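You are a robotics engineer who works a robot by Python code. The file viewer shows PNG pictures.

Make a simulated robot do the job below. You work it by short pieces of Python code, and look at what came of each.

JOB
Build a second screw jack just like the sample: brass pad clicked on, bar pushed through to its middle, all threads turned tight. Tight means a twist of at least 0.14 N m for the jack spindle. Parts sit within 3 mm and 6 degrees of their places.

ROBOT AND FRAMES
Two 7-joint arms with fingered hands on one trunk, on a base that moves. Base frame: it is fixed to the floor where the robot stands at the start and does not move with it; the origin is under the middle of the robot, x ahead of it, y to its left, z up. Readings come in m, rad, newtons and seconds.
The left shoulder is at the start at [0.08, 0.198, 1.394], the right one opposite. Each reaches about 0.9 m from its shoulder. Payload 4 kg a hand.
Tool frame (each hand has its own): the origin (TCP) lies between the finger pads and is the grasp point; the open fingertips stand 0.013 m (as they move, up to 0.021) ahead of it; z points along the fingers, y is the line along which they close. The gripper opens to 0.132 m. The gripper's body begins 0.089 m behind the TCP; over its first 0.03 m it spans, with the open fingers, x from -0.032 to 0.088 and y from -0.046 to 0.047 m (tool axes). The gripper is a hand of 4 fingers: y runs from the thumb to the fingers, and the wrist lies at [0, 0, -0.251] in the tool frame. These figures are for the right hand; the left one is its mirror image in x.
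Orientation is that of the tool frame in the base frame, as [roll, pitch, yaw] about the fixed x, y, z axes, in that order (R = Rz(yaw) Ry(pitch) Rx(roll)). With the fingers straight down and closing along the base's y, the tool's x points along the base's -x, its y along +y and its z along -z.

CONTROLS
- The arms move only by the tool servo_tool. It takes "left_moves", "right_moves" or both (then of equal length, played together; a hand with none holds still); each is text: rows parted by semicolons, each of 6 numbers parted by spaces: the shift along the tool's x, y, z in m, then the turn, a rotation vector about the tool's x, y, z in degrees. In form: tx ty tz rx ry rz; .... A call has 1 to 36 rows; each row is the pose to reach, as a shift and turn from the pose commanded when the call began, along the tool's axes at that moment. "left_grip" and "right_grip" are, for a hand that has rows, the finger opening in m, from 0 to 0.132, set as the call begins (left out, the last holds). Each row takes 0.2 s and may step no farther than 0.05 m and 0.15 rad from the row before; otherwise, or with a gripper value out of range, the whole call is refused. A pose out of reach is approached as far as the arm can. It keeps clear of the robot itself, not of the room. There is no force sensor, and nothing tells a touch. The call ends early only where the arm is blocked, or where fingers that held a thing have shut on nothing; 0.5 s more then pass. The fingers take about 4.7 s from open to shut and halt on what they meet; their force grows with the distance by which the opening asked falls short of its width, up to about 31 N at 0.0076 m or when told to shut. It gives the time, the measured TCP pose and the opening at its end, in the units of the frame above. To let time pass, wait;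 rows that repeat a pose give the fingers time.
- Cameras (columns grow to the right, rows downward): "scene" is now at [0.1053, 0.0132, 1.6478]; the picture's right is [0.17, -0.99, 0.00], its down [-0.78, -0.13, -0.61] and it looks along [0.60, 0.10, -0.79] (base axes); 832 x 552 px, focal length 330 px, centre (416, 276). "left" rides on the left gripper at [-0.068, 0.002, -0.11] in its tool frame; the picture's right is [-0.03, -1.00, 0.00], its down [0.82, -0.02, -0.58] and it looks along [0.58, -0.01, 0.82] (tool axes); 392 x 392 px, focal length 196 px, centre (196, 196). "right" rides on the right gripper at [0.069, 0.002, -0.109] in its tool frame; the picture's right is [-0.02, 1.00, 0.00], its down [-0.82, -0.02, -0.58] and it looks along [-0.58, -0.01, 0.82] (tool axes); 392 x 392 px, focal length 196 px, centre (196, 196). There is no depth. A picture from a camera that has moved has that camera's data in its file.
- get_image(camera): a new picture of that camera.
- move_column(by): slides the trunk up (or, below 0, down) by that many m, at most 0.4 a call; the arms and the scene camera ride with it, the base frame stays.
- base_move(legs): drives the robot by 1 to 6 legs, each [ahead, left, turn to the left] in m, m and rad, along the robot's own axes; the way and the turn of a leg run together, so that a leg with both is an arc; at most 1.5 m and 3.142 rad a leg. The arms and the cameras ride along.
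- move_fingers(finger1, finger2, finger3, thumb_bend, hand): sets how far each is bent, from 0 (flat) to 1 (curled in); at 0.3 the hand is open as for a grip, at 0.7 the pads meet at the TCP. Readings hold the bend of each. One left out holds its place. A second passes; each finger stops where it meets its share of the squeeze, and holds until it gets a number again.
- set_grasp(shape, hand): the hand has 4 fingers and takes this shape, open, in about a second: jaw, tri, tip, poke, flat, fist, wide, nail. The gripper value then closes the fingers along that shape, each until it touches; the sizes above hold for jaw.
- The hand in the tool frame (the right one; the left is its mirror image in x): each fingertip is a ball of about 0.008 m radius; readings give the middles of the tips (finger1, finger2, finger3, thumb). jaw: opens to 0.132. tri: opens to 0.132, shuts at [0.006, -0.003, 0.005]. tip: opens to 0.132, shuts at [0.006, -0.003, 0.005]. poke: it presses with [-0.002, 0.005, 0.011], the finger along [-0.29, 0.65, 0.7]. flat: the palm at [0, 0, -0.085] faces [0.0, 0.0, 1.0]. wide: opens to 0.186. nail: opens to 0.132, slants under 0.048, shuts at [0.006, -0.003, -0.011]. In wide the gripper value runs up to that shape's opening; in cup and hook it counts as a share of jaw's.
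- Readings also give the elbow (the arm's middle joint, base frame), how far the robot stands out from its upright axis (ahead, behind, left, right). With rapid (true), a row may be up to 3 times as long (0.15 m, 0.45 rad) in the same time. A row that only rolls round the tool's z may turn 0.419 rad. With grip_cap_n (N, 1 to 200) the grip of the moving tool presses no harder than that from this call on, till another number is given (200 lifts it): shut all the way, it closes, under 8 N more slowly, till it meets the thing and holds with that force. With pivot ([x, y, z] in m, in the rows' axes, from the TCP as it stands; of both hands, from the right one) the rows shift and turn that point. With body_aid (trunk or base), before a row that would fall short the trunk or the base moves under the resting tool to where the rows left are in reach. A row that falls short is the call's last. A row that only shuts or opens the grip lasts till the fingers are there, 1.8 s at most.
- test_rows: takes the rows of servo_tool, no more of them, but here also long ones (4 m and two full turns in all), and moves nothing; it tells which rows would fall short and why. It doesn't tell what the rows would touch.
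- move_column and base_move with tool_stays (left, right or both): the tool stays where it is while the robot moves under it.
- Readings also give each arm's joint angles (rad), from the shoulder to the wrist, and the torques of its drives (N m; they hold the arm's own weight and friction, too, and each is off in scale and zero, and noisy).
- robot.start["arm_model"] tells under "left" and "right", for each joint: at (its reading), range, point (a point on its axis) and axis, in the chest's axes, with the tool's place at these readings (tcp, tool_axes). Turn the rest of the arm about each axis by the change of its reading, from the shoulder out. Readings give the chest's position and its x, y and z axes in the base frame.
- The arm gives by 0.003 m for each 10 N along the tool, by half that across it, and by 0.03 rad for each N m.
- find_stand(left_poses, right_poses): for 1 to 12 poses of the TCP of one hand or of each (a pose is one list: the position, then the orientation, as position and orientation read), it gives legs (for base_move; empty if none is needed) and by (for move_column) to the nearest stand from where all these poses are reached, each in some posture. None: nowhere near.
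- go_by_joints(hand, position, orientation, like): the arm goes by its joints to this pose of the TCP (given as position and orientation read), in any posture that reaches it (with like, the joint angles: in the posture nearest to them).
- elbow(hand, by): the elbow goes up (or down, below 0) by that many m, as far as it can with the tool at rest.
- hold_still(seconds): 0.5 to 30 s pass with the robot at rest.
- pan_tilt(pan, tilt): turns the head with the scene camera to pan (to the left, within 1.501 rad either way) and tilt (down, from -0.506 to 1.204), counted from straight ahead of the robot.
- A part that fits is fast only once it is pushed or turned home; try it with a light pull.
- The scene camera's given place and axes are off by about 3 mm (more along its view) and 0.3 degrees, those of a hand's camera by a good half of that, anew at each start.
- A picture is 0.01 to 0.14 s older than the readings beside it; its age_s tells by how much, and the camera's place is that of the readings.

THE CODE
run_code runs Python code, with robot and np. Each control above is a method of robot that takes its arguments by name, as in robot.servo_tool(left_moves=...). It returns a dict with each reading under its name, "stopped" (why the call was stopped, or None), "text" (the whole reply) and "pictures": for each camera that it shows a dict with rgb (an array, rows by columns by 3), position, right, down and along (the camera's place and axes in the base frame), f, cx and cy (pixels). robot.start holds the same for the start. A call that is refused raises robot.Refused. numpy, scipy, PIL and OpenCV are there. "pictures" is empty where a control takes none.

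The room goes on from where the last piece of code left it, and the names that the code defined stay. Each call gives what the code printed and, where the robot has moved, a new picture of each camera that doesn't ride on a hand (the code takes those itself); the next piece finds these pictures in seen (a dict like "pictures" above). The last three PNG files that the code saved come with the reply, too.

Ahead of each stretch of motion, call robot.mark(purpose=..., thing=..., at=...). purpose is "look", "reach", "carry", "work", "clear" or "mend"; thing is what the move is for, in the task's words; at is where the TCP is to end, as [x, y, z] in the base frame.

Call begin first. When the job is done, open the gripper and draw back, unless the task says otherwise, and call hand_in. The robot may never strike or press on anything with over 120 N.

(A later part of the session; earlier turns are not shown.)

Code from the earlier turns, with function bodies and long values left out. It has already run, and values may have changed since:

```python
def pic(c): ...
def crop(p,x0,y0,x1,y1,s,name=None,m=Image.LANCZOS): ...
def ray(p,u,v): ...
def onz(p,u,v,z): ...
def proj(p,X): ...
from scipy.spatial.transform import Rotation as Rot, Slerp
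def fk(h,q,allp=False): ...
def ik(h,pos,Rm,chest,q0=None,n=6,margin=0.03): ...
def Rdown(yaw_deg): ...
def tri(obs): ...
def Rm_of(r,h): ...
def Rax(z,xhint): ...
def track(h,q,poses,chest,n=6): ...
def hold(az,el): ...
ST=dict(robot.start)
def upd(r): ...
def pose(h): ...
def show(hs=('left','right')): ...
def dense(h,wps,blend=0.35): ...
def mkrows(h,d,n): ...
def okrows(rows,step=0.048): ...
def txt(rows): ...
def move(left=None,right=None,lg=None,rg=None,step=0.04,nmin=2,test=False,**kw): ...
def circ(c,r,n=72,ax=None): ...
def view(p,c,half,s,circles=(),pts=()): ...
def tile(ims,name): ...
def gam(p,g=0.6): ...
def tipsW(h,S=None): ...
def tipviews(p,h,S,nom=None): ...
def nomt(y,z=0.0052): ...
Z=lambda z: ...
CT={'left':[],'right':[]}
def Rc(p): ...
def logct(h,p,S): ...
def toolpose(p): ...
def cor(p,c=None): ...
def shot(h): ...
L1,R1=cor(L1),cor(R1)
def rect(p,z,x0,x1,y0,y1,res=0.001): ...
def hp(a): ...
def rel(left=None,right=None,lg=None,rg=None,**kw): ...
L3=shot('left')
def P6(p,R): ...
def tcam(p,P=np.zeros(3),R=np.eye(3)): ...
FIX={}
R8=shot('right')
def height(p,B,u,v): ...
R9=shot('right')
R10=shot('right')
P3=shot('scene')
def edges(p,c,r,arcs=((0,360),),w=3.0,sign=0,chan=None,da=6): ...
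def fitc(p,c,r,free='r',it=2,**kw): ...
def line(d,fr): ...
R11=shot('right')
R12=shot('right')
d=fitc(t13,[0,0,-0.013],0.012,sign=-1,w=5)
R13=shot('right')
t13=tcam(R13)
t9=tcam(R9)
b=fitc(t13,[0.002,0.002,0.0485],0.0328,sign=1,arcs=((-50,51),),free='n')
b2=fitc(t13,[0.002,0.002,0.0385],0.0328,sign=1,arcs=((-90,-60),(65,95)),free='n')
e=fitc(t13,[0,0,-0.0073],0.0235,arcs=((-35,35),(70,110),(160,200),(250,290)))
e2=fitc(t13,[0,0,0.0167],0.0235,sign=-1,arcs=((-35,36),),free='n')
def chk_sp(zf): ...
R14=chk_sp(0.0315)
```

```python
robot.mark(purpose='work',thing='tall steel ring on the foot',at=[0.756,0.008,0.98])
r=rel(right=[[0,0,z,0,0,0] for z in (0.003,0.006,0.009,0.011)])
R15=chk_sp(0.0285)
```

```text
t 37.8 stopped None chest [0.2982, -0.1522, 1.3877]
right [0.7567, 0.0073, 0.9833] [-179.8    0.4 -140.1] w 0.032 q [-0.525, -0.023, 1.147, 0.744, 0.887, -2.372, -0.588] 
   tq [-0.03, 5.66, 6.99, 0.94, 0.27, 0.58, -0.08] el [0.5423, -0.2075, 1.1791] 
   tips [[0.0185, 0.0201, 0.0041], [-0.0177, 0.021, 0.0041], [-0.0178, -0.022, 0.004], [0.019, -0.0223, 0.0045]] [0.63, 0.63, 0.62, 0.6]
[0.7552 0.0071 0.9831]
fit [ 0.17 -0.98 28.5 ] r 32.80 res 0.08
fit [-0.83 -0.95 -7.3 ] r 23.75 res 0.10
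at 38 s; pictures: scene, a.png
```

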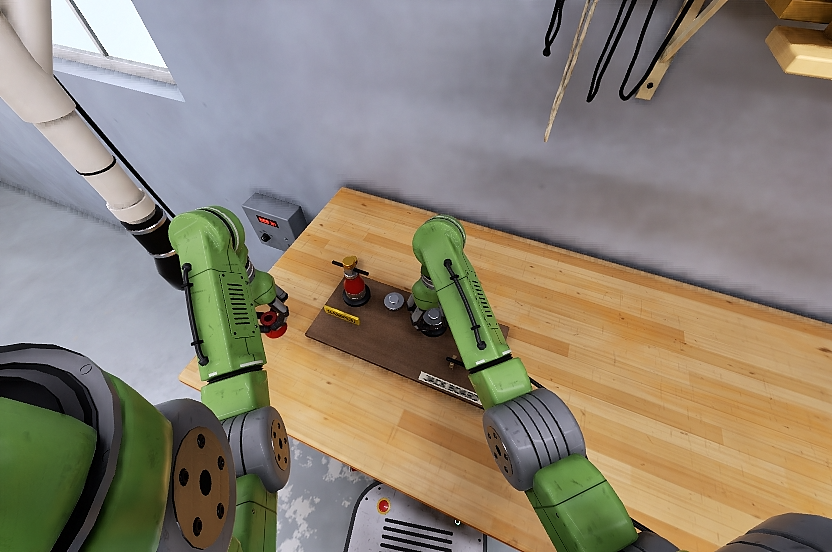

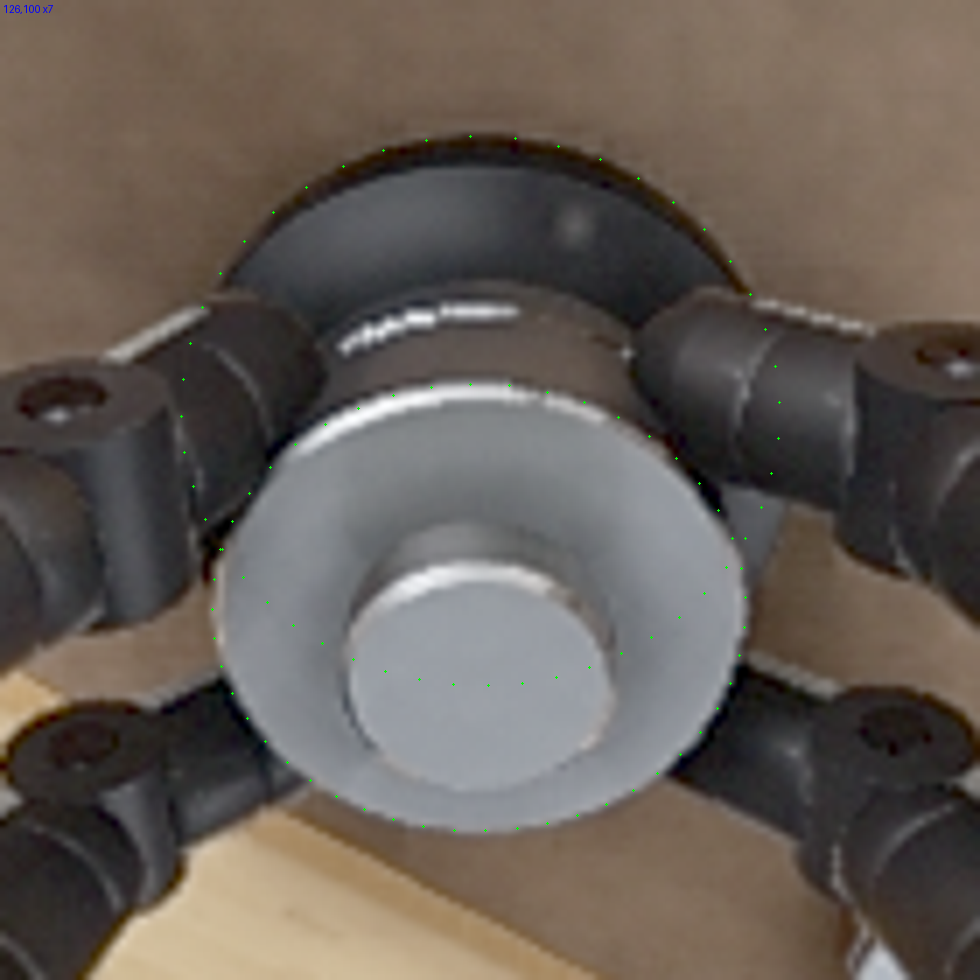

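```python
r=rel(right=[[0,0,-z,0,0,0] for z in (0.006,0.011,0.0145)])
R16=chk_sp(0.0285)
tile([view(gam(p,.5),(196,135),30,7) for p in (R14,R15,R16)],'b.png')
```

```text
t 38.9 stopped None chest [0.301, -0.1505, 1.3864]
right [0.7556, 0.0085, 0.9893] [-179.9   -0.2 -140.1] w 0.0319 q [-0.527, -0.03, 1.18, 0.73, 0.908, -2.4, -0.567] 
   tq [0.16, 14.53, 14.63, 6.89, 0.08, 0.2, -0.14] el [0.5419, -0.21, 1.1845] 
   tips [[0.0185, 0.0201, 0.0041], [-0.0177, 0.021, 0.0041], [-0.0178, -0.022, 0.004], [0.019, -0.0223, 0.0045]] [0.63, 0.63, 0.62, 0.6]
[0.755  0.0081 0.9879]
fit [ 1.09 -0.86 28.5 ] r 32.80 res 0.13
fit [-0.4  -0.89 -7.3 ] r 23.59 res 0.07
at 39 s; pictures: scene, a.png, b.png
```

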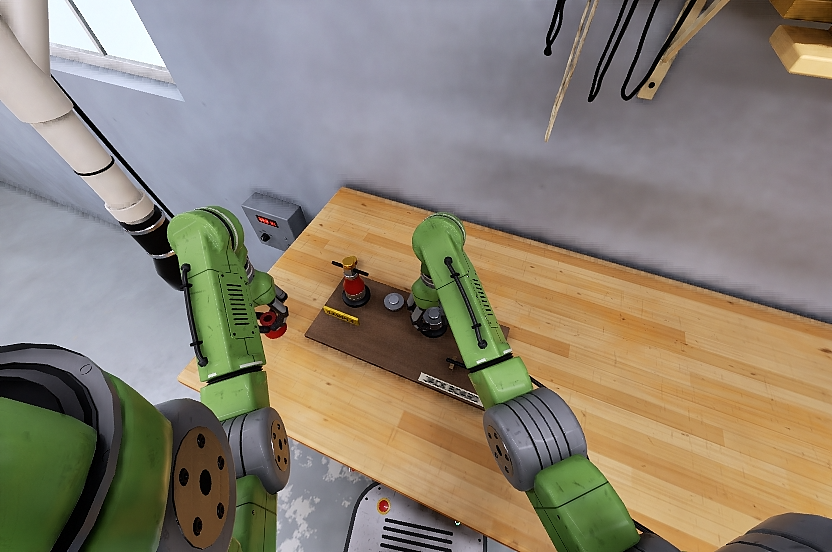

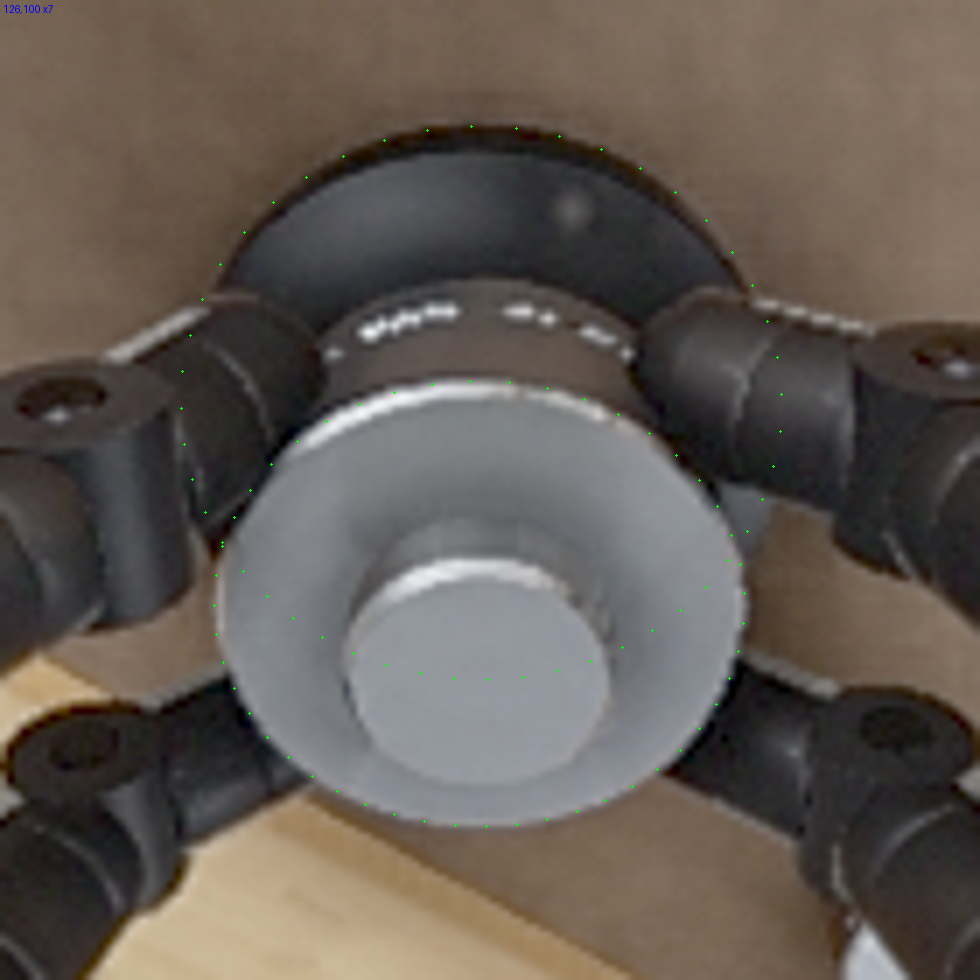

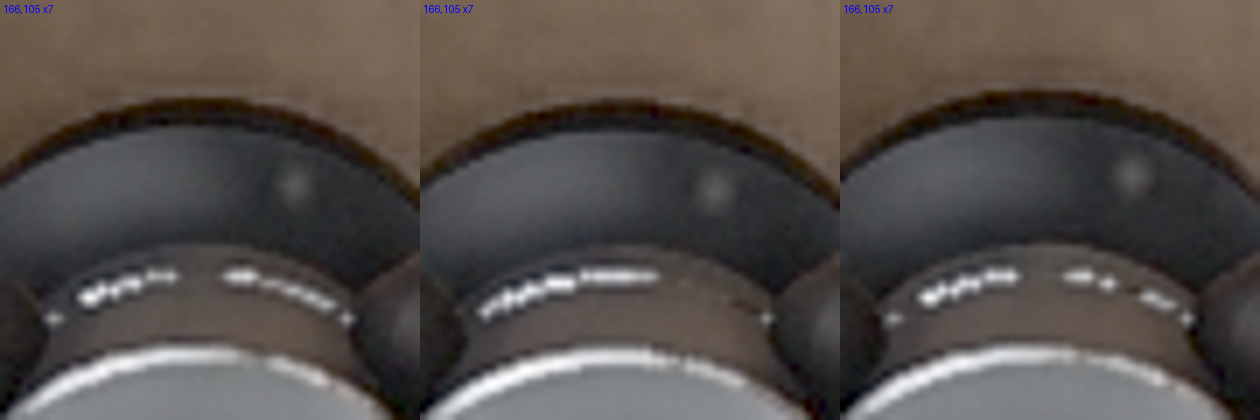

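```python
r=rel(right=[[0,0,z,0,0,0] for z in (0.004,0.007)])
R17=shot('right')
robot.mark(purpose='clear',thing='tall steel ring',at=[0.86,-0.16,1.04])
r=rel(right=[[0,0,-0.001,0,0,0]]*2,rg=0.06)
r=move(right=[((0.758,0.005,1.025),Rdown(224)),((0.80,-0.07,1.045),Rdown(262)),((0.86,-0.16,1.04),Rdown(300))])
Lw=[((0.625,0.16,1.035),Rdown(225)),((0.69,0.05,1.06),Rdown(225)),((0.756,0.008,1.055),Rdown(225))]
move(left=Lw,test=True)
R18=shot('right');crop(R18,0,0,392,392,2.5,'r.png')
L9=shot('left');tile([view(gam(L3),(196,170),60,5),view(gam(L9),(196,170),60,5)],'a.png')
```

```text
t 39.8 stopped None chest [0.2995, -0.1515, 1.3865]
right [0.7555, 0.0083, 0.9839] [-179.9    0.1 -140.2] w 0.0319 q [-0.527, -0.026, 1.159, 0.737, 0.892, -2.379, -0.583] 
   tq [0.58, 11.76, 11.8, 5.14, 0.05, 0.14, -0.14] el [0.5393, -0.2055, 1.1808] 
   tips [[0.0185, 0.0201, 0.0041], [-0.0177, 0.021, 0.0041], [-0.0178, -0.022, 0.004], [0.019, -0.0223, 0.0045]] [0.63, 0.63, 0.62, 0.6]
t 40.7 stopped None chest [0.2997, -0.1501, 1.3867]
right [0.7557, 0.0094, 0.9821] [-180.    -0.1 -140.1] w 0.0408 q [-0.527, -0.026, 1.157, 0.735, 0.892, -2.379, -0.583] 
   tq [0.25, 11.67, 13.35, 6.19, -0.15, 0.16, -0.15] el [0.5408, -0.2094, 1.1824] 
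   tips [[0.0188, 0.0253, 0.0057], [-0.0179, 0.0258, 0.0041], [-0.0183, -0.0272, 0.0054], [0.0195, -0.0281, 0.0034]] [0.59, 0.59, 0.58, 0.57]
13 rows
t 44.0 stopped None chest [0.3004, -0.1528, 1.3936]
right [0.8598, -0.161, 1.0402] [179.7   0.2 -59.9] w 0.0605 q [-0.093, -0.031, 1.292, 0.707, 1.056, -2.587, -2.257] 
   tq [0.23, 11.56, 13.59, 6.27, -0.1, 0.07, -0.1] el [0.5831, -0.2677, 1.2116] 
   tips [[0.0185, 0.0392, 0.005], [-0.0184, 0.0385, 0.005], [-0.0181, -0.0375, 0.0045], [0.0189, -0.0382, 0.0048]] [0.51, 0.52, 0.52, 0.52]
12 rows: left hand would fall short: row 4, 5, 6, 7, 8, 9, 10, 11, 12 (row 4: the arm would meet the robot's body; short by 0.031 m and 0.0 rad; another posture of the arm reaches the last pose; with body_aid the robot looks for a place from which the rows are in reach)
left fingertips at the last pose, as now bent (base frame): [[0.758, 0.031, 1.05], [0.737, 0.001, 1.05], [0.748, -0.01, 1.05], [0.776, 0.017, 1.05]]
at 44 s; pictures: scene, r.png, a.png
```

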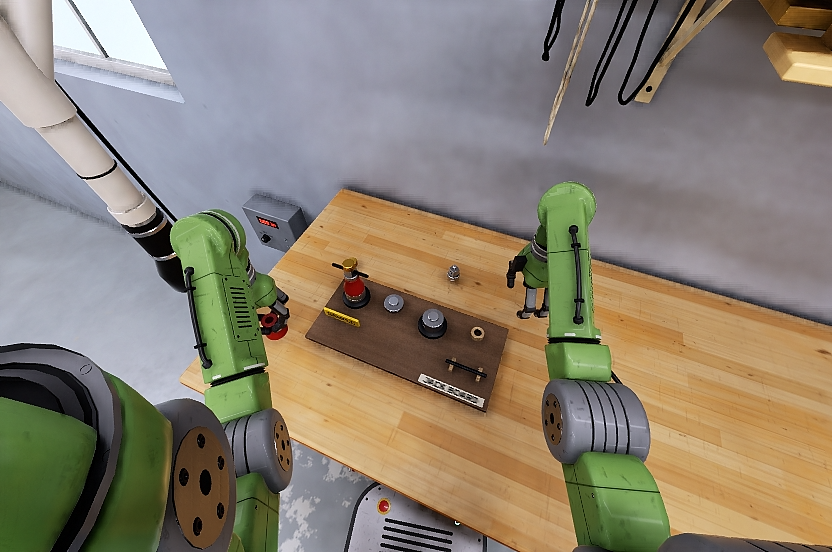

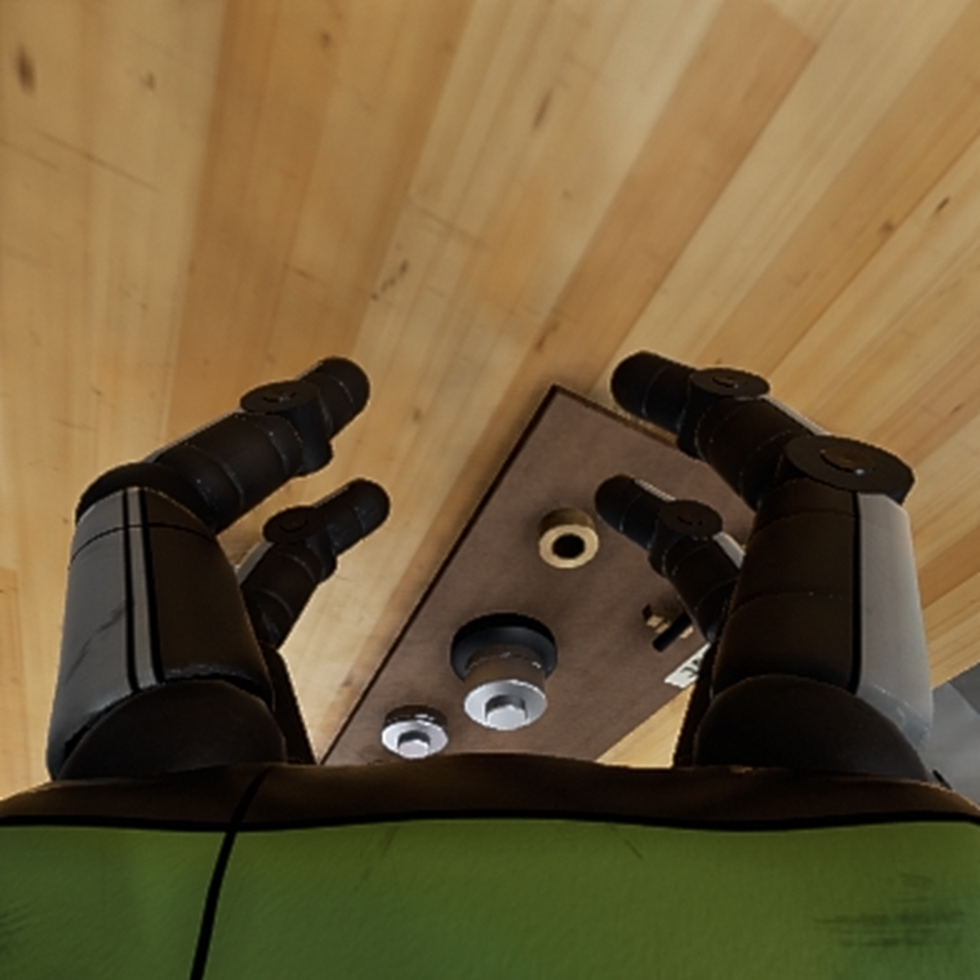

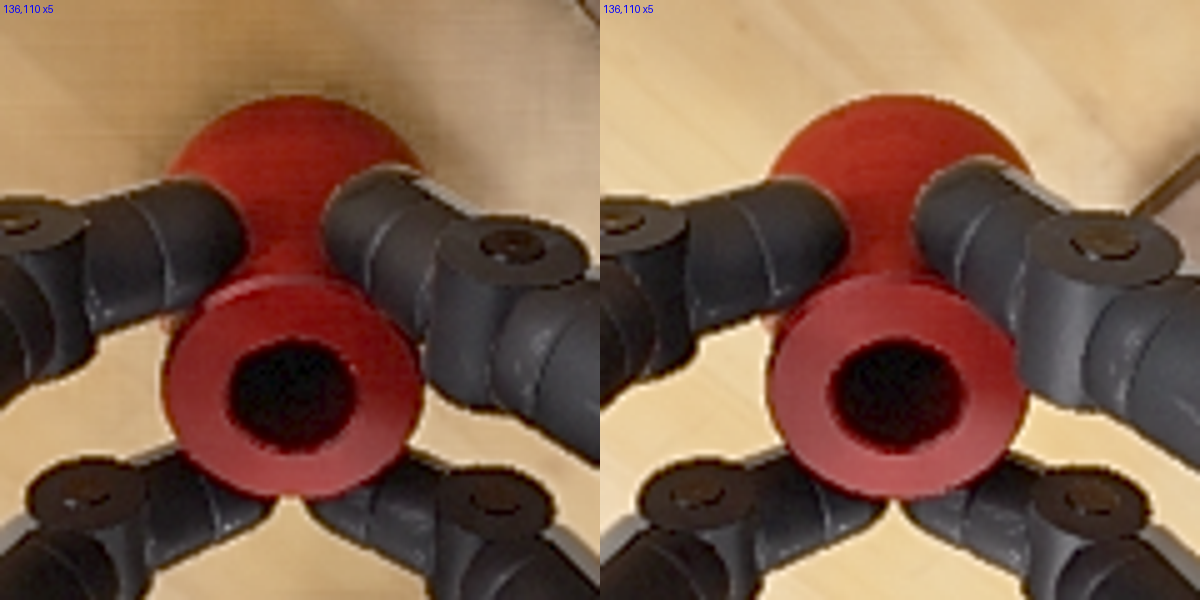

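```python
SL=np.array([0.325,0.061])
def pol(r,a,z): return (SL[0]+r*np.cos(np.radians(a)),SL[1]+r*np.sin(np.radians(a)),z)
for rr,z in [(0.34,1.03),(0.355,1.03),(0.37,1.03)]:
    Lw=[(pol(rr,32,z),Rdown(225)),(pol(rr,19,z),Rdown(225)),(pol(rr+0.015,5,1.045),Rdown(225)),((0.756,0.008,1.055),Rdown(225))]
    print(rr);move(left=Lw,test=True)
for az,el in [(-20,12),(-30,12),(-45,12),(-60,12),(-30,25),(-45,25),(-60,25),(-80,25)]:
    print(az,el,robot.find_stand(left_poses=[P6((0.756,0.008,1.005),hold(az,el))])['text'].replace('\n',' '))
```

```text
0.34
12 rows: every row is in reach
left fingertips at the last pose, as now bent (base frame): [[0.758, 0.031, 1.05], [0.737, 0.001, 1.05], [0.748, -0.01, 1.05], [0.776, 0.017, 1.05]]
0.355
11 rows: every row is in reach
left fingertips at the last pose, as now bent (base frame): [[0.758, 0.031, 1.05], [0.737, 0.001, 1.05], [0.748, -0.01, 1.05], [0.776, 0.017, 1.05]]
0.37
11 rows: every row is in reach
left fingertips at the last pose, as now bent (base frame): [[0.758, 0.031, 1.05], [0.737, 0.001, 1.05], [0.748, -0.01, 1.05], [0.776, 0.017, 1.05]]
-20 12 legs: [] by: 0.0
-30 12 legs: [] by: 0.0
-45 12 legs: [] by: 0.0
-60 12 legs: [] by: 0.0
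-30 25 legs: [] by: 0.0
-45 25 legs: [] by: 0.0
-60 25 legs: [] by: 0.0
-80 25 legs: [] by: 0.0
at 44 s; pictures: scene
```

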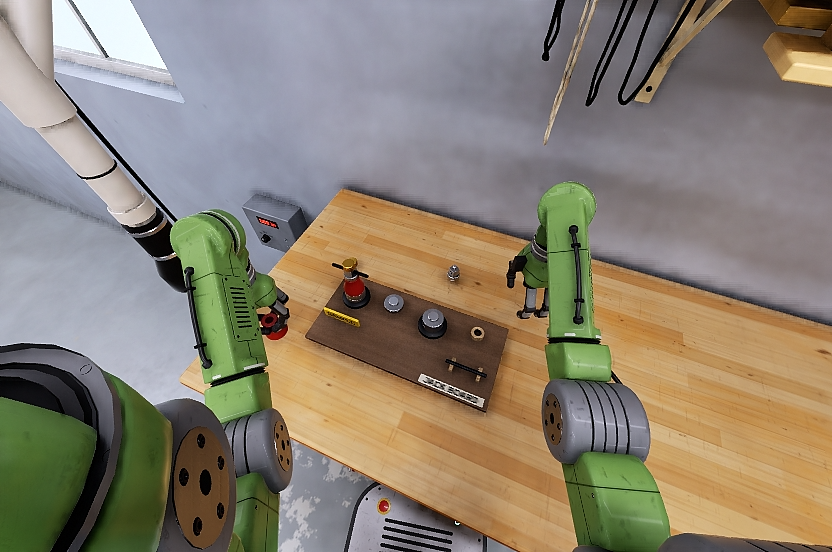

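```python
rr,z=0.34,1.032
Lw=[(pol(rr,32,z),Rdown(225)),(pol(rr,19,z),Rdown(225)),(pol(rr+0.015,5,1.045),Rdown(225)),((0.756,0.008,1.055),Rdown(225))]
robot.mark(purpose='carry',thing='red jack body',at=[0.756,0.008,1.032])
r=move(left=Lw,step=0.035)
L10=shot('left');R19=shot('right')
print(np.mean([c[0] for c in CT['left']],0),np.std([c[0] for c in CT['left']],0))
FIX['left']=(np.mean([c[0] for c in CT['left']],0),Rot.from_matrix([c[1] for c in CT['left']]).mean().as_matrix())
view(gam(L10,.6),(196,160),70,7).save('a.png');view(gam(R19,.6),(200,275),40,12).save('b.png')
```

```text
13 rows
t 47.6 stopped None chest [0.3018, -0.1523, 1.3934]
left [0.7545, 0.0096, 1.0536] [-179.9   -0.1 -135. ] w 0.0116 q [-0.379, -0.188, 1.424, 0.778, 1.998, 2.693, -1.815] 
   tq [-0.06, 12.35, 14.2, 6.91, 0.08, -0.17, -0.1] el [0.4624, 0.0447, 1.2065] 
   tips [[-0.0181, 0.0137, 0.0035], [0.0176, 0.0072, 0.0036], [0.0176, -0.0078, 0.0029], [-0.0214, -0.0095, 0.0038]] [0.67, 0.71, 0.71, 0.67]
[-0.067   0.0009 -0.1092] [0.0011 0.0007 0.0007]
at 48 s; pictures: scene, a.png, b.png
```

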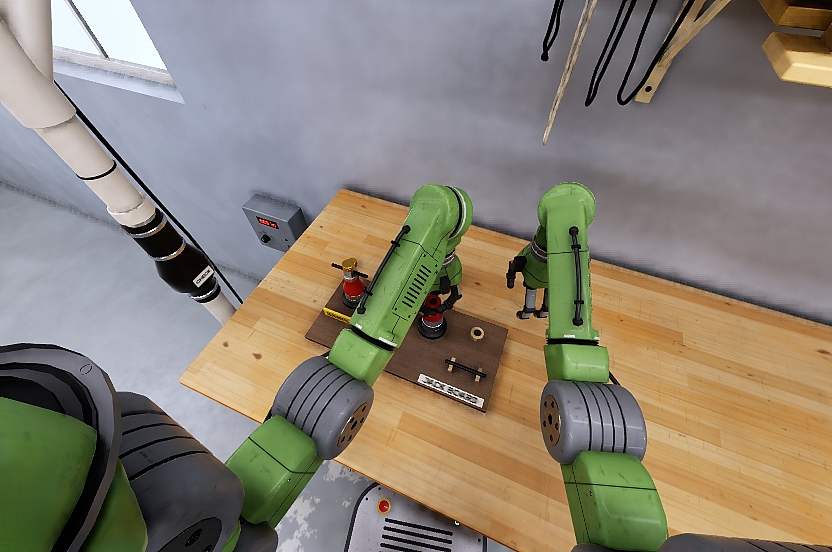

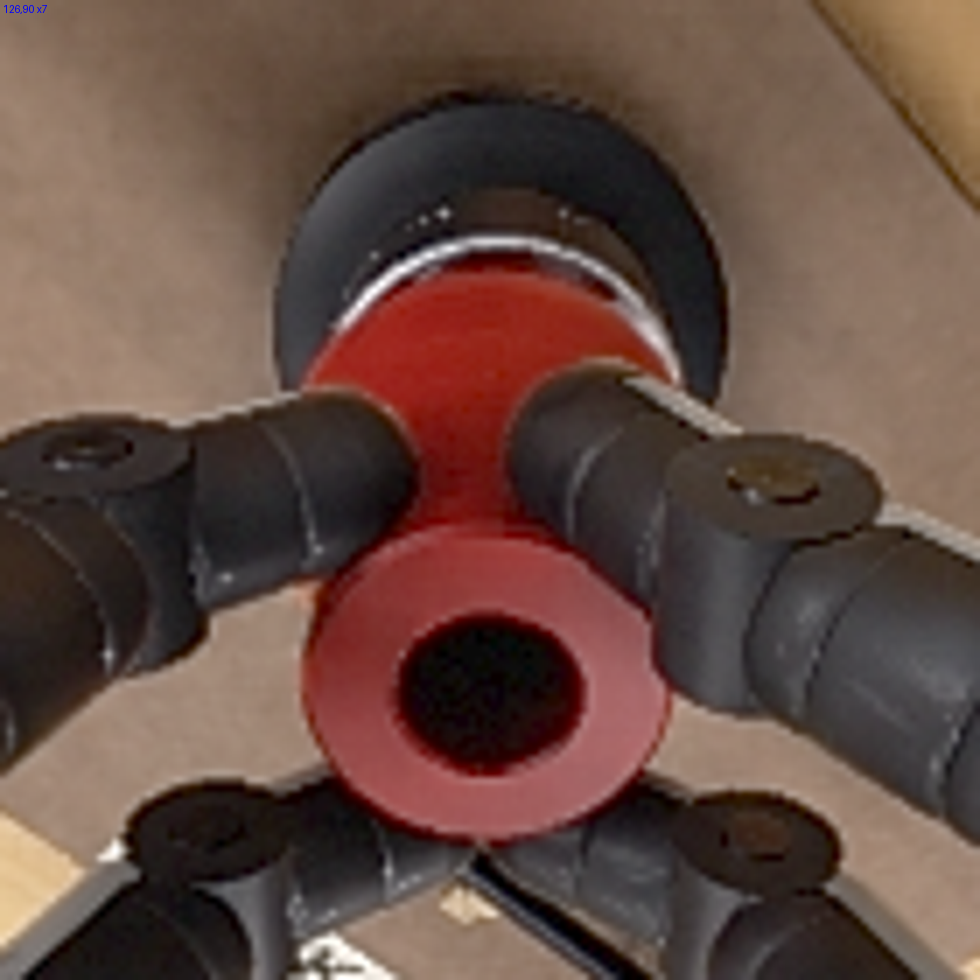

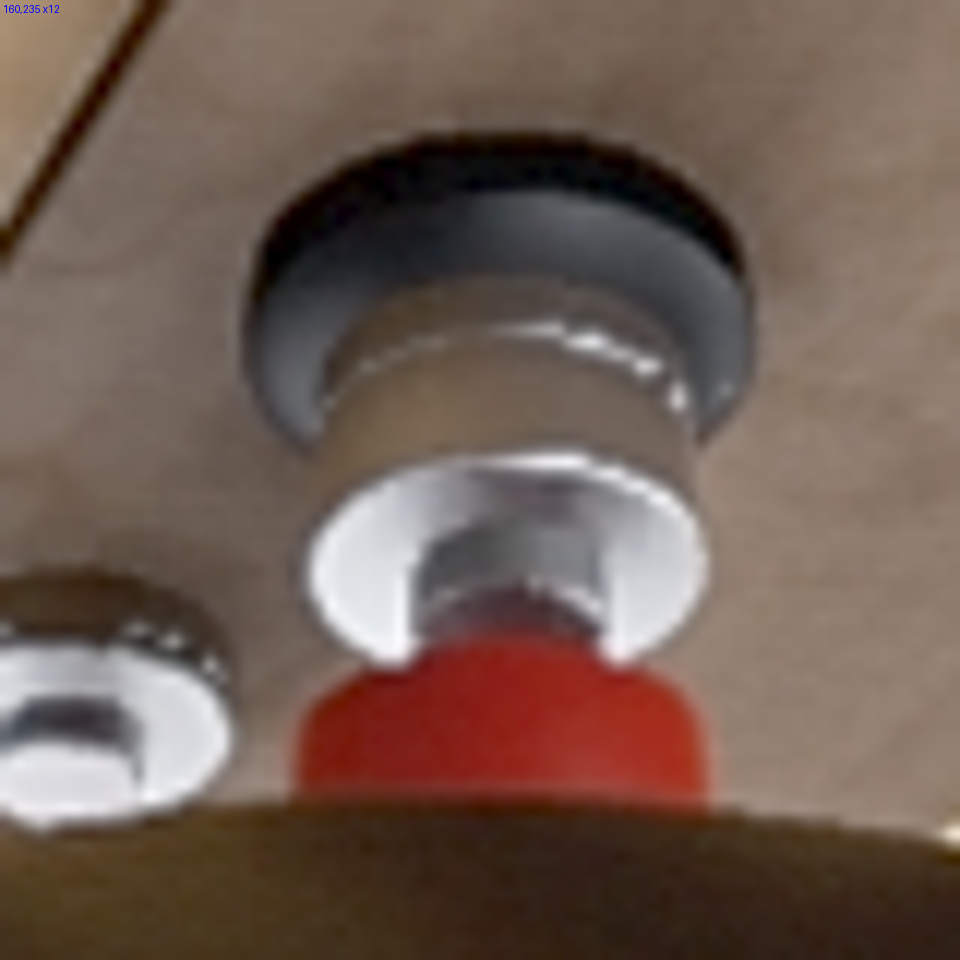

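```python
t=tcam(L10);print(toolpose(L10)[0])
red=lambda im:(im[...,0]-im[...,1])
cb0=fitc(tcam(L9),[-0.001,0,0.0415],0.0235,sign=-1,arcs=((130,231),),chan=red,free='n')
ct=fitc(tcam(L9),[-0.001,0,-0.003],0.0085,sign=1)
ct2=fitc(tcam(L9),[-0.001,0,-0.003],0.0165,sign=-1,chan=red,arcs=((-80,100),))
st=fitc(t,[-0.001,-0.002,0.0635],0.0235,sign=-1,arcs=((135,236),),free='n')
fb=fitc(t,[-0.001,-0.002,0.101],0.0328,sign=1,arcs=((130,231),),free='n',w=4)
ft=fitc(t,[-0.001,-0.002,0.096],0.0328,sign=1,arcs=((90,271),),free='r',w=4)
view(gam(t,.6),(196,160),70,7,[cb0,ct,ct2,st,fb]).save('a.png')
```

```text
[0.7559 0.009  1.0535]
fit [-1.02 -0.78 41.5 ] r 23.50 res 0.09
fit [ 0.78 -0.37 -3.  ] r 8.75 res 0.18
fit [ 0.74 -0.68 -3.  ] r 16.62 res 0.07
fit [ 0.72 -2.14 63.5 ] r 23.50 res 0.06
fit [ -0.09  -2.21 101.  ] r 32.80 res 0.18
fit [ 1.16 -2.22 96.  ] r 34.15 res 0.19
at 48 s; pictures: a.png
```

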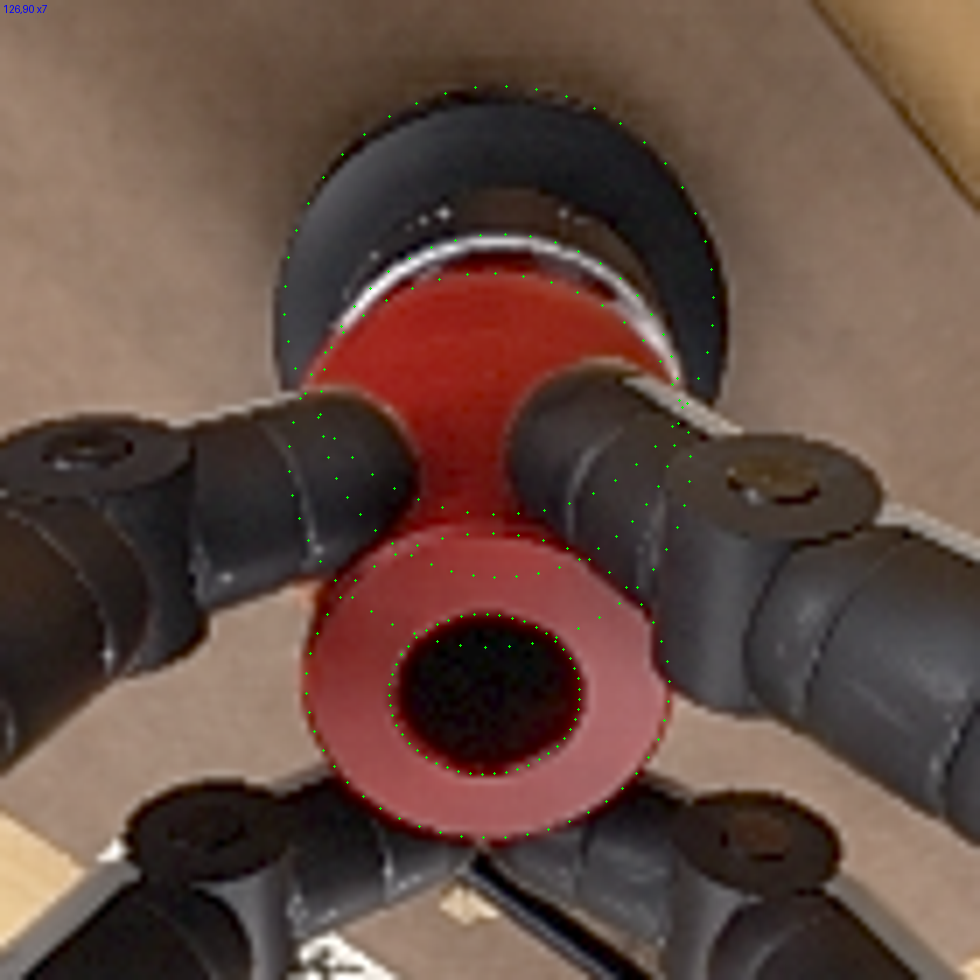

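```python
r=rel(left=[[0.0010,-0.0010,0.005,0,0,0],[0.0014,-0.0014,0.011,0,0,0],[0.0014,-0.0014,0.015,0,0,0],[0.0014,-0.0014,0.019,0,0,0]])
L11=shot('left');R20=shot('right')
tile([view(gam(L11,.6),(196,160),60,5),view(gam(R20,.6),(200,275),30,10)],'a.png')
```

```text
t 48.8 stopped None chest [0.3017, -0.1525, 1.3934]
left [0.7542, 0.0075, 1.0336] [-179.9    0.  -135.2] w 0.0116 q [-0.38, -0.185, 1.339, 0.84, 2.047, 2.639, -1.766] 
   tq [0.59, 12.05, 14.2, 6.33, -0.37, -0.27, -0.18] el [0.4613, 0.0389, 1.1932] 
   tips [[-0.0181, 0.0137, 0.0035], [0.0176, 0.0072, 0.0036], [0.0176, -0.0078, 0.0029], [-0.0223, -0.0086, 0.0033]] [0.67, 0.71, 0.71, 0.67]
at 49 s; pictures: scene, a.png
```

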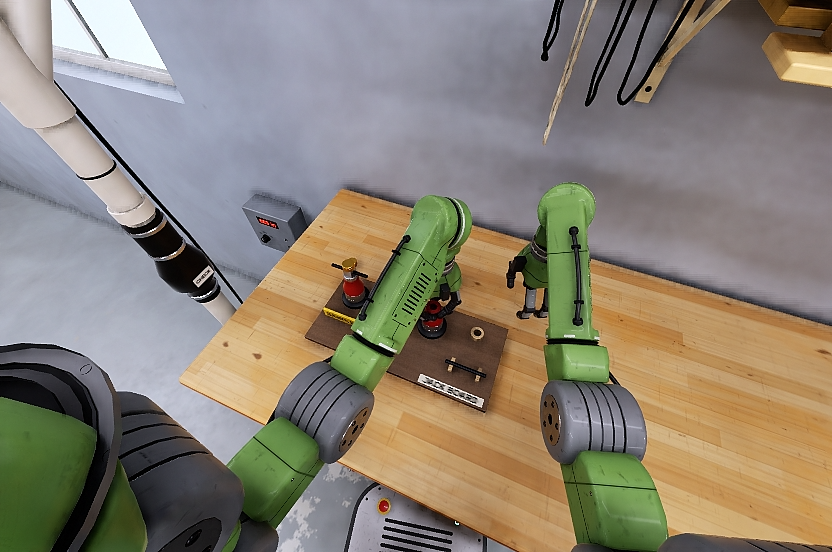

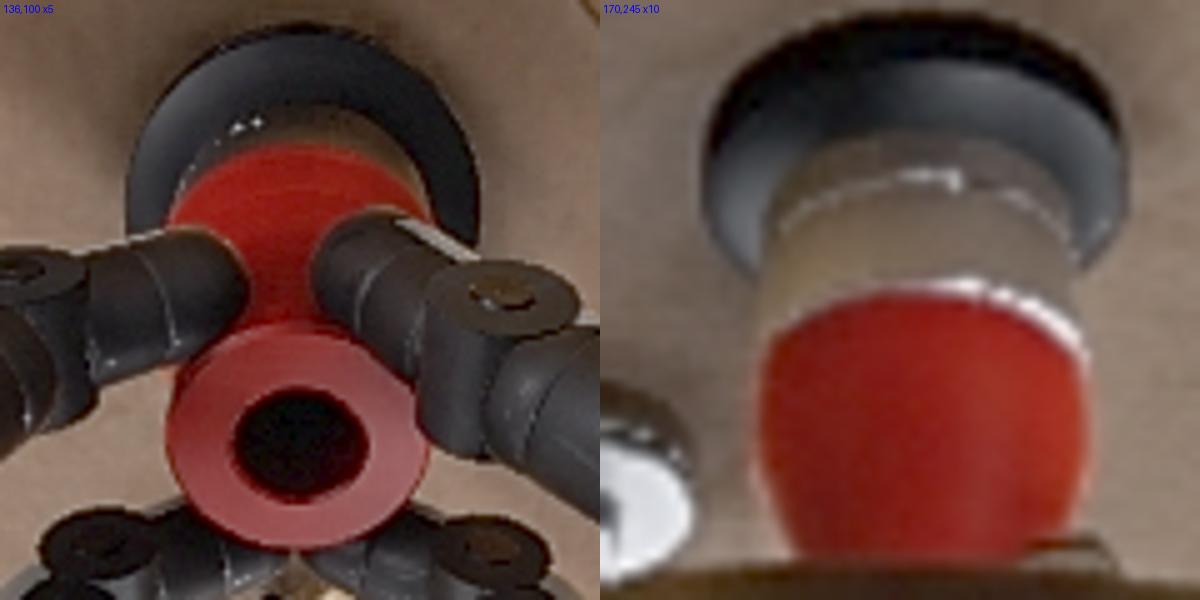

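```python
robot.mark(purpose='work',thing='red jack body on the ring',at=[0.755,0.008,1.031])
r=rel(left=[[-0.0003,0.0003,z,0,0,0] for z in (0.003,0.006)])
R21=shot('right');L12=shot('left')
tile([view(gam(R20,.6),(200,275),30,10),view(gam(R21,.6),(200,275),30,10)],'a.png')
print('ring',tri([(R8,155/2.5,233/2.5),(R18,569.5/2.5,546/2.5),(R9,44/2.5,259/2.5)]))
C=np.array([0.555,0.2205,0])
view(gam(R1),(262,255),33,14,[(C+Z(0.941+h),r_) for h,r_ in ((0,.0235),(.012,.0235),(.028,.016),(.045,.0165))]).save('b.png')
view(gam(P3),(453,272),14,35).save('c.png')
```

```text
t 49.5 stopped None chest [0.2995, -0.152, 1.3935]
left [0.7542, 0.0074, 1.0332] [-179.7    0.1 -135.1] w 0.0117 q [-0.382, -0.178, 1.326, 0.843, 2.053, 2.632, -1.759] 
   tq [-0.55, 9.34, 9.77, 3.54, 0.21, -0.05, -0.08] el [0.4609, 0.0405, 1.1921] 
   tips [[-0.0181, 0.0137, 0.0035], [0.0176, 0.0072, 0.0036], [0.0176, -0.0078, 0.0029], [-0.0223, -0.0086, 0.0033]] [0.67, 0.71, 0.71, 0.67]
ring (array([ 0.7787, -0.0944,  0.9644]), [array([-0.36, -0.15]), array([-0.04,  0.03]), array([0.45, 0.06])])
at 49 s; pictures: scene, a.png, b.png, c.png
```

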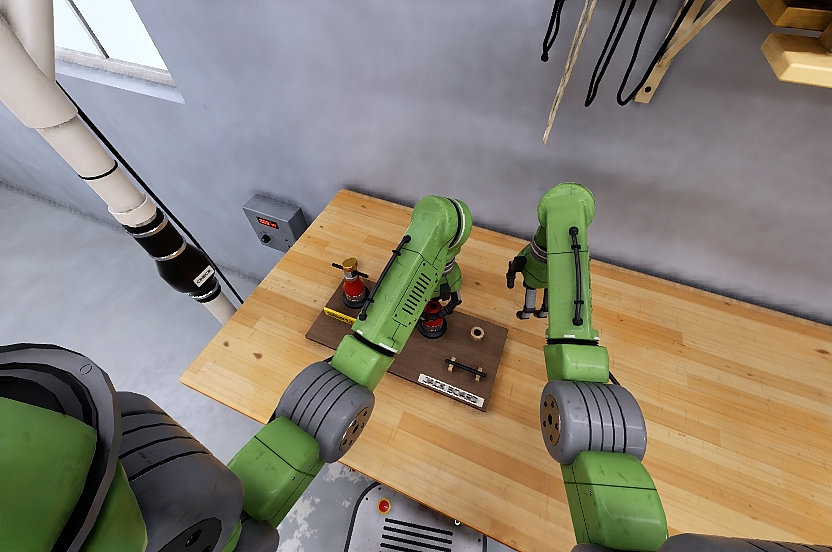

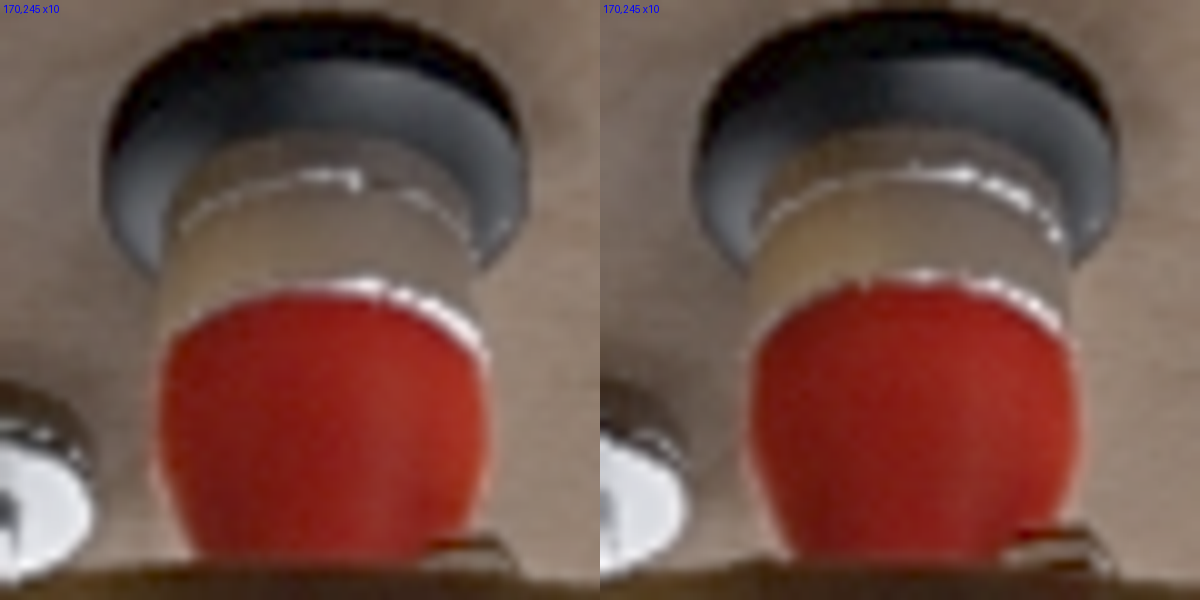

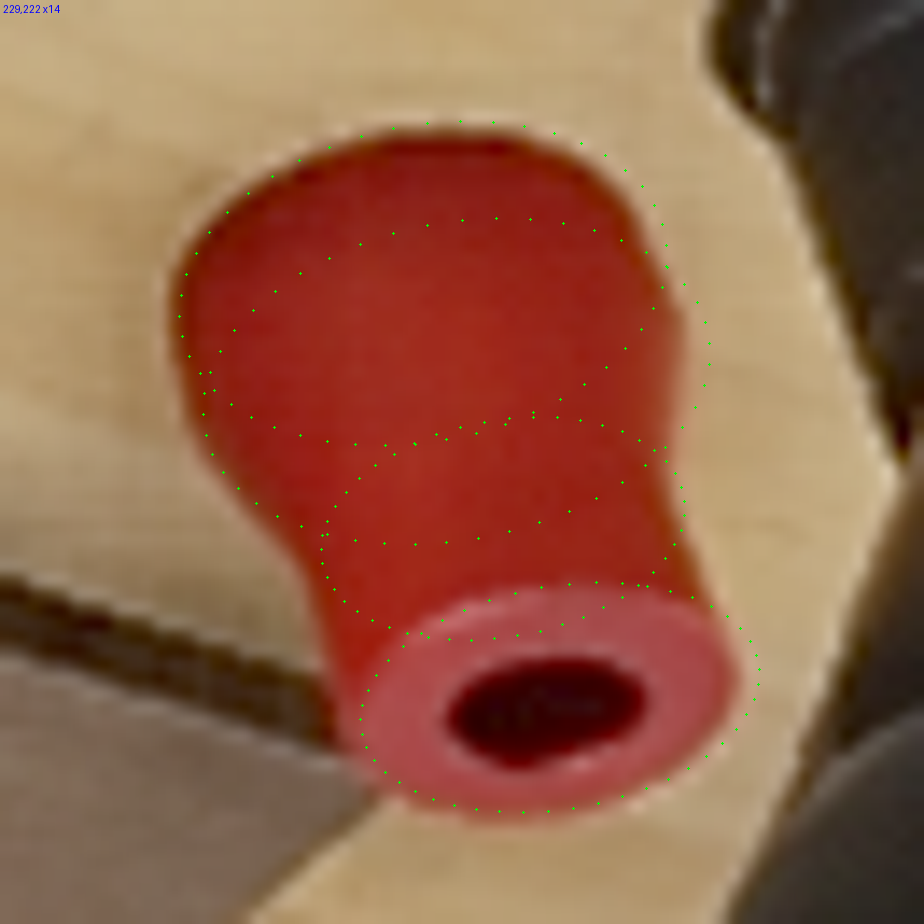

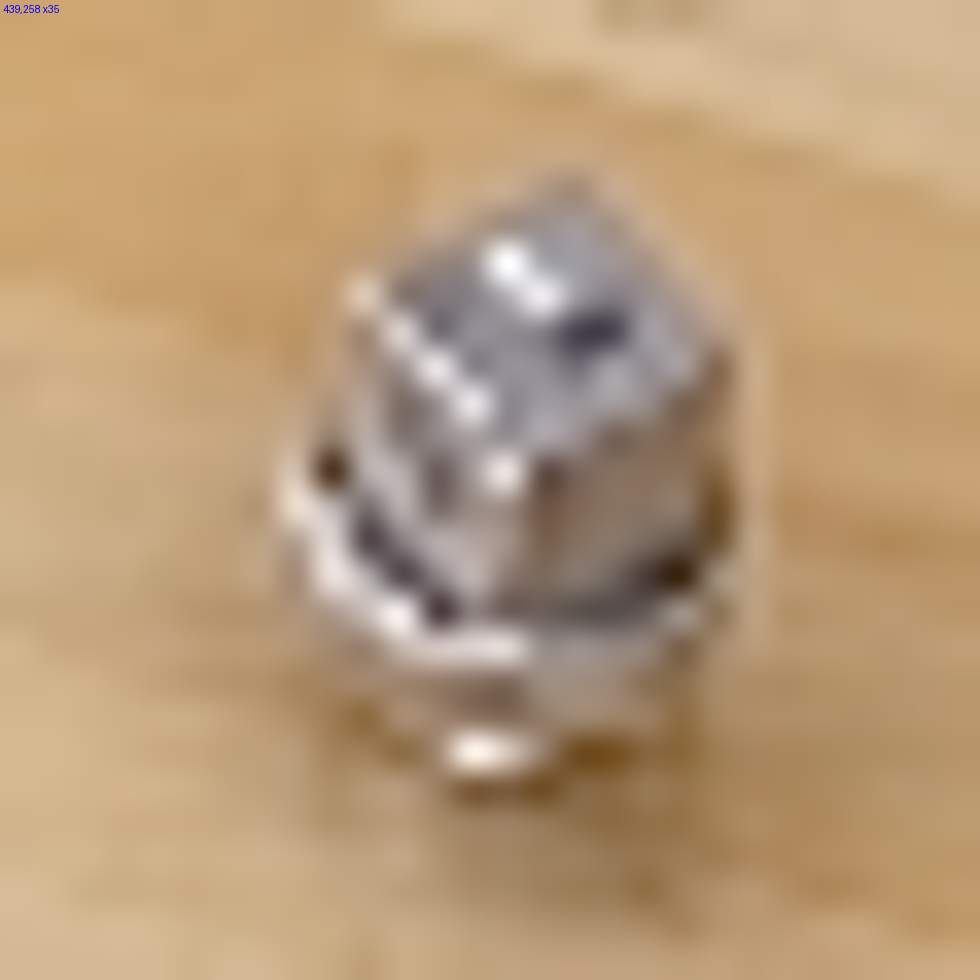

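```python
print('foot stud by scene',onz(P3,380+480/9,240+724/9,0.974),'ring',onz(P3,380+886/9,240+821/9,0.9644))
cs=np.array([onz(P3,439+u/35,258+v/35,0.987) for u,v in [(355,285),(572,175),(735,355),(520,470)]]);print(cs,cs.mean(0))
for i in range(4):
    d=cs[(i+1)%4]-cs[i];print(np.linalg.norm(d),np.degrees(np.arctan2(d[1],d[0])))
print('hole',tri([(R8,311/2.5,652/2.5),(R10,931/2.5,538/2.5)]),tri([(R8,311/2.5,652/2.5),(P3,439+435/35,258+475/35)]))
def holdR(az,el):
    a,e=np.radians([az,el]); return Rax([np.cos(a)*np.cos(e),np.sin(a)*np.cos(e),-np.sin(e)],[0,0,1])
tile([view(gam(R8),(125,257),22,12),view(gam(R10),(370,205),22,12)],'a.png')
J=np.array([0.7555,0.008,0])
for az in (95,105):
    H=holdR(az,10);pre=J+Z(1.004)-0.06*H[:,2]
    Rw=[((0.85,-0.16,1.045),Rdown(230)),((0.82,-0.13,1.04),Rot.from_euler('z',45,degrees=True).as_matrix()@holdR(az,65)),(pre,H)]
    Rw=[((0.84,-0.15,1.045),holdR(az,62)@Rot.from_euler('z',-120,degrees=True).as_matrix()),(pre,H)]
    move(right=Rw,test=True)
```

```text
foot stud by scene [0.7598 0.0106 0.974 ] ring [ 0.7825 -0.0922  0.9644]
[[0.9151 0.0333 0.987 ]
 [0.9315 0.0227 0.987 ]
 [0.9206 0.006  0.987 ]
 [0.9041 0.0163 0.987 ]] [0.9178 0.0196 0.987 ]
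0.019546457236722388 -33.082977313623466
0.01995785961432271 -123.11621505201362
0.01946213927780408 147.80156337624825
0.020258442747976623 57.129309515576544
hole (array([0.9315, 0.0283, 0.9576]), [array([-0.09,  1.83]), array([-1.16, -1.95])]) (array([0.92  , 0.0255, 0.963 ]), [array([0.96, 0.2 ]), array([0.45, 0.04])])
33 rows: right hand would fall short: row 29 (row 29: joint 4, 6 at its end (1 is at the shoulder); short by 0.005 m and 4.712 rad; another posture of the arm reaches the last pose; with body_aid the robot looks for a place from which the rows are in reach)
right fingertips at the last pose, as now bent (base frame): [[0.799, -0.038, 1.031], [0.799, -0.045, 0.996], [0.723, -0.051, 0.995], [0.722, -0.045, 1.032]]
31 rows: right hand would fall short: row 29, 30, 31 (row 29: joint 4, 6 at its end (1 is at the shoulder); short by 0.005 m and 5.184 rad; another posture of the arm reaches the last pose; with body_aid the robot looks for a place from which the rows are in reach)
right fingertips at the last pose, as now bent (base frame): [[0.807, -0.03, 1.031], [0.807, -0.036, 0.995], [0.734, -0.056, 0.995], [0.732, -0.05, 1.032]]
at 49 s; pictures: scene, a.png
```

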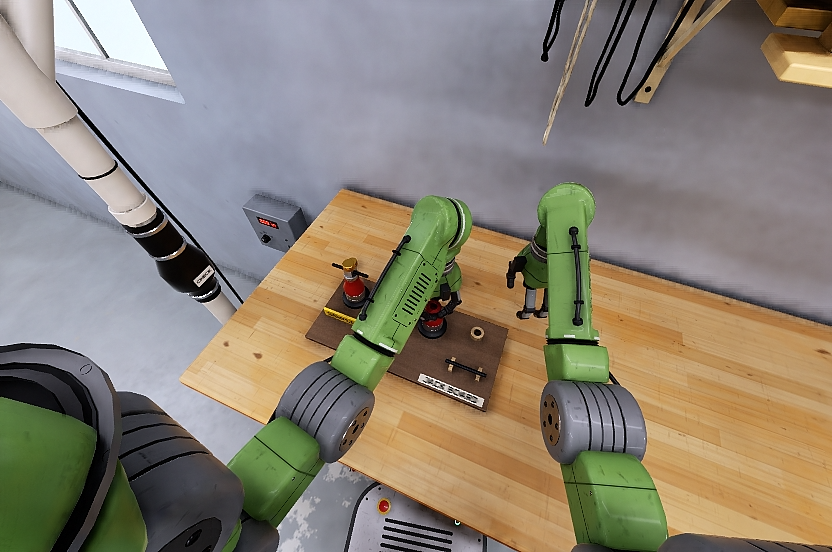

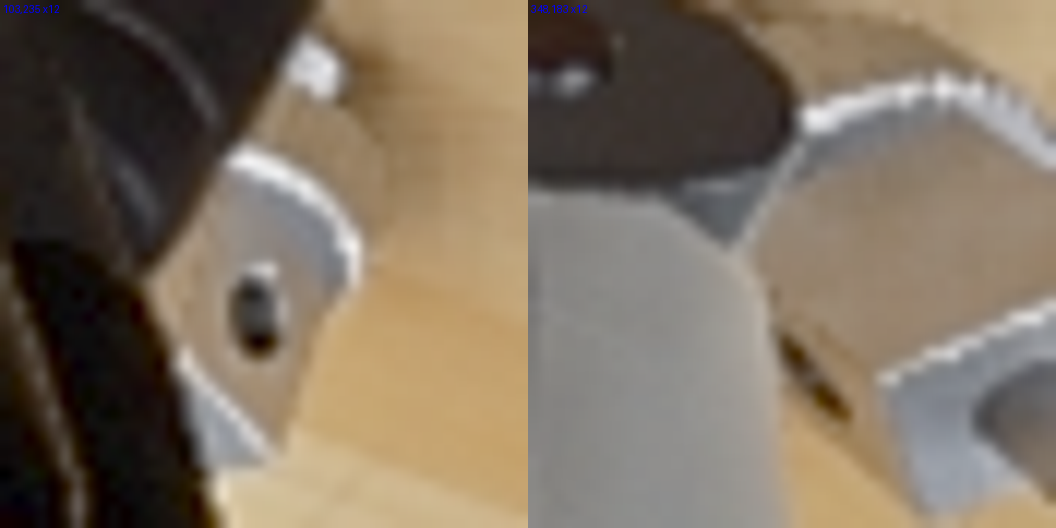

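```python
def trackW(h,poses,n=5,q=None,dz=0):
    Cx=np.array(ST['chest axes']).T;u,s,v=np.linalg.svd(Cx);Cx=u@v;c=np.array(ST['chest position'])+Z(dz)
    q=np.array(ST[h+'_joint angles']) if q is None else q
    return track(h,q,[(Cx.T@(np.array(P)-c),Cx.T@R) for P,R in poses],np.zeros(3),n)
trackW('right',Rw+[(J+Z(1.004),H)])
for az,back in [(85,0.05),(90,0.04),(100,0.03)]:
    H=holdR(az,10);pre=J+Z(1.004)-back*H[:,2]
    Rw=[((0.82,-0.12,1.045),holdR(az,62)@Rot.from_euler('z',-120,degrees=True).as_matrix()),(pre,H),(J+Z(1.004),H)]
    print(az);move(right=Rw,test=True)
```

```text
right [ 0.5229 -0.1387 -0.3478] worst 0.0000 [ 0.13 -0.16  1.47  0.54  1.41 -2.39 -1.17]
right [ 0.4823 -0.0233 -0.3784] worst 0.0049 [ 0.18 -0.2   1.39  0.04  2.04 -2.06  0.31]
right [ 0.4824  0.0358 -0.3889] worst 0.0000 [ 0.03 -0.22  1.35  0.08  1.99 -1.87  0.23]
85
36 rows: right hand would fall short: row 29 (row 29: the arm would meet the other arm; short by 0.004 m and 3.351 rad; another posture of the arm reaches the last pose; with body_aid the robot looks for a place from which the rows are in reach)
right fingertips at the last pose, as now bent (base frame): [[0.795, 0.014, 1.02], [0.794, 0.008, 0.985], [0.718, 0.014, 0.985], [0.719, 0.021, 1.021]]
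90
35 rows: right hand would fall short: row 29 (row 29: the arm would meet the other arm; short by 0.004 m and 3.456 rad; another posture of the arm reaches the last pose; with body_aid the robot looks for a place from which the rows are in reach)
right fingertips at the last pose, as now bent (base frame): [[0.795, 0.017, 1.02], [0.794, 0.011, 0.985], [0.718, 0.011, 0.985], [0.718, 0.017, 1.021]]
100
33 rows: right hand would fall short: row 29 (row 29: the arm would meet the other arm; short by 0.005 m and 3.456 rad; another posture of the arm reaches the last pose; with body_aid the robot looks for a place from which the rows are in reach)
right fingertips at the last pose, as now bent (base frame): [[0.793, 0.024, 1.02], [0.793, 0.018, 0.985], [0.718, 0.004, 0.985], [0.717, 0.011, 1.021]]
at 49 s; pictures: scene
```

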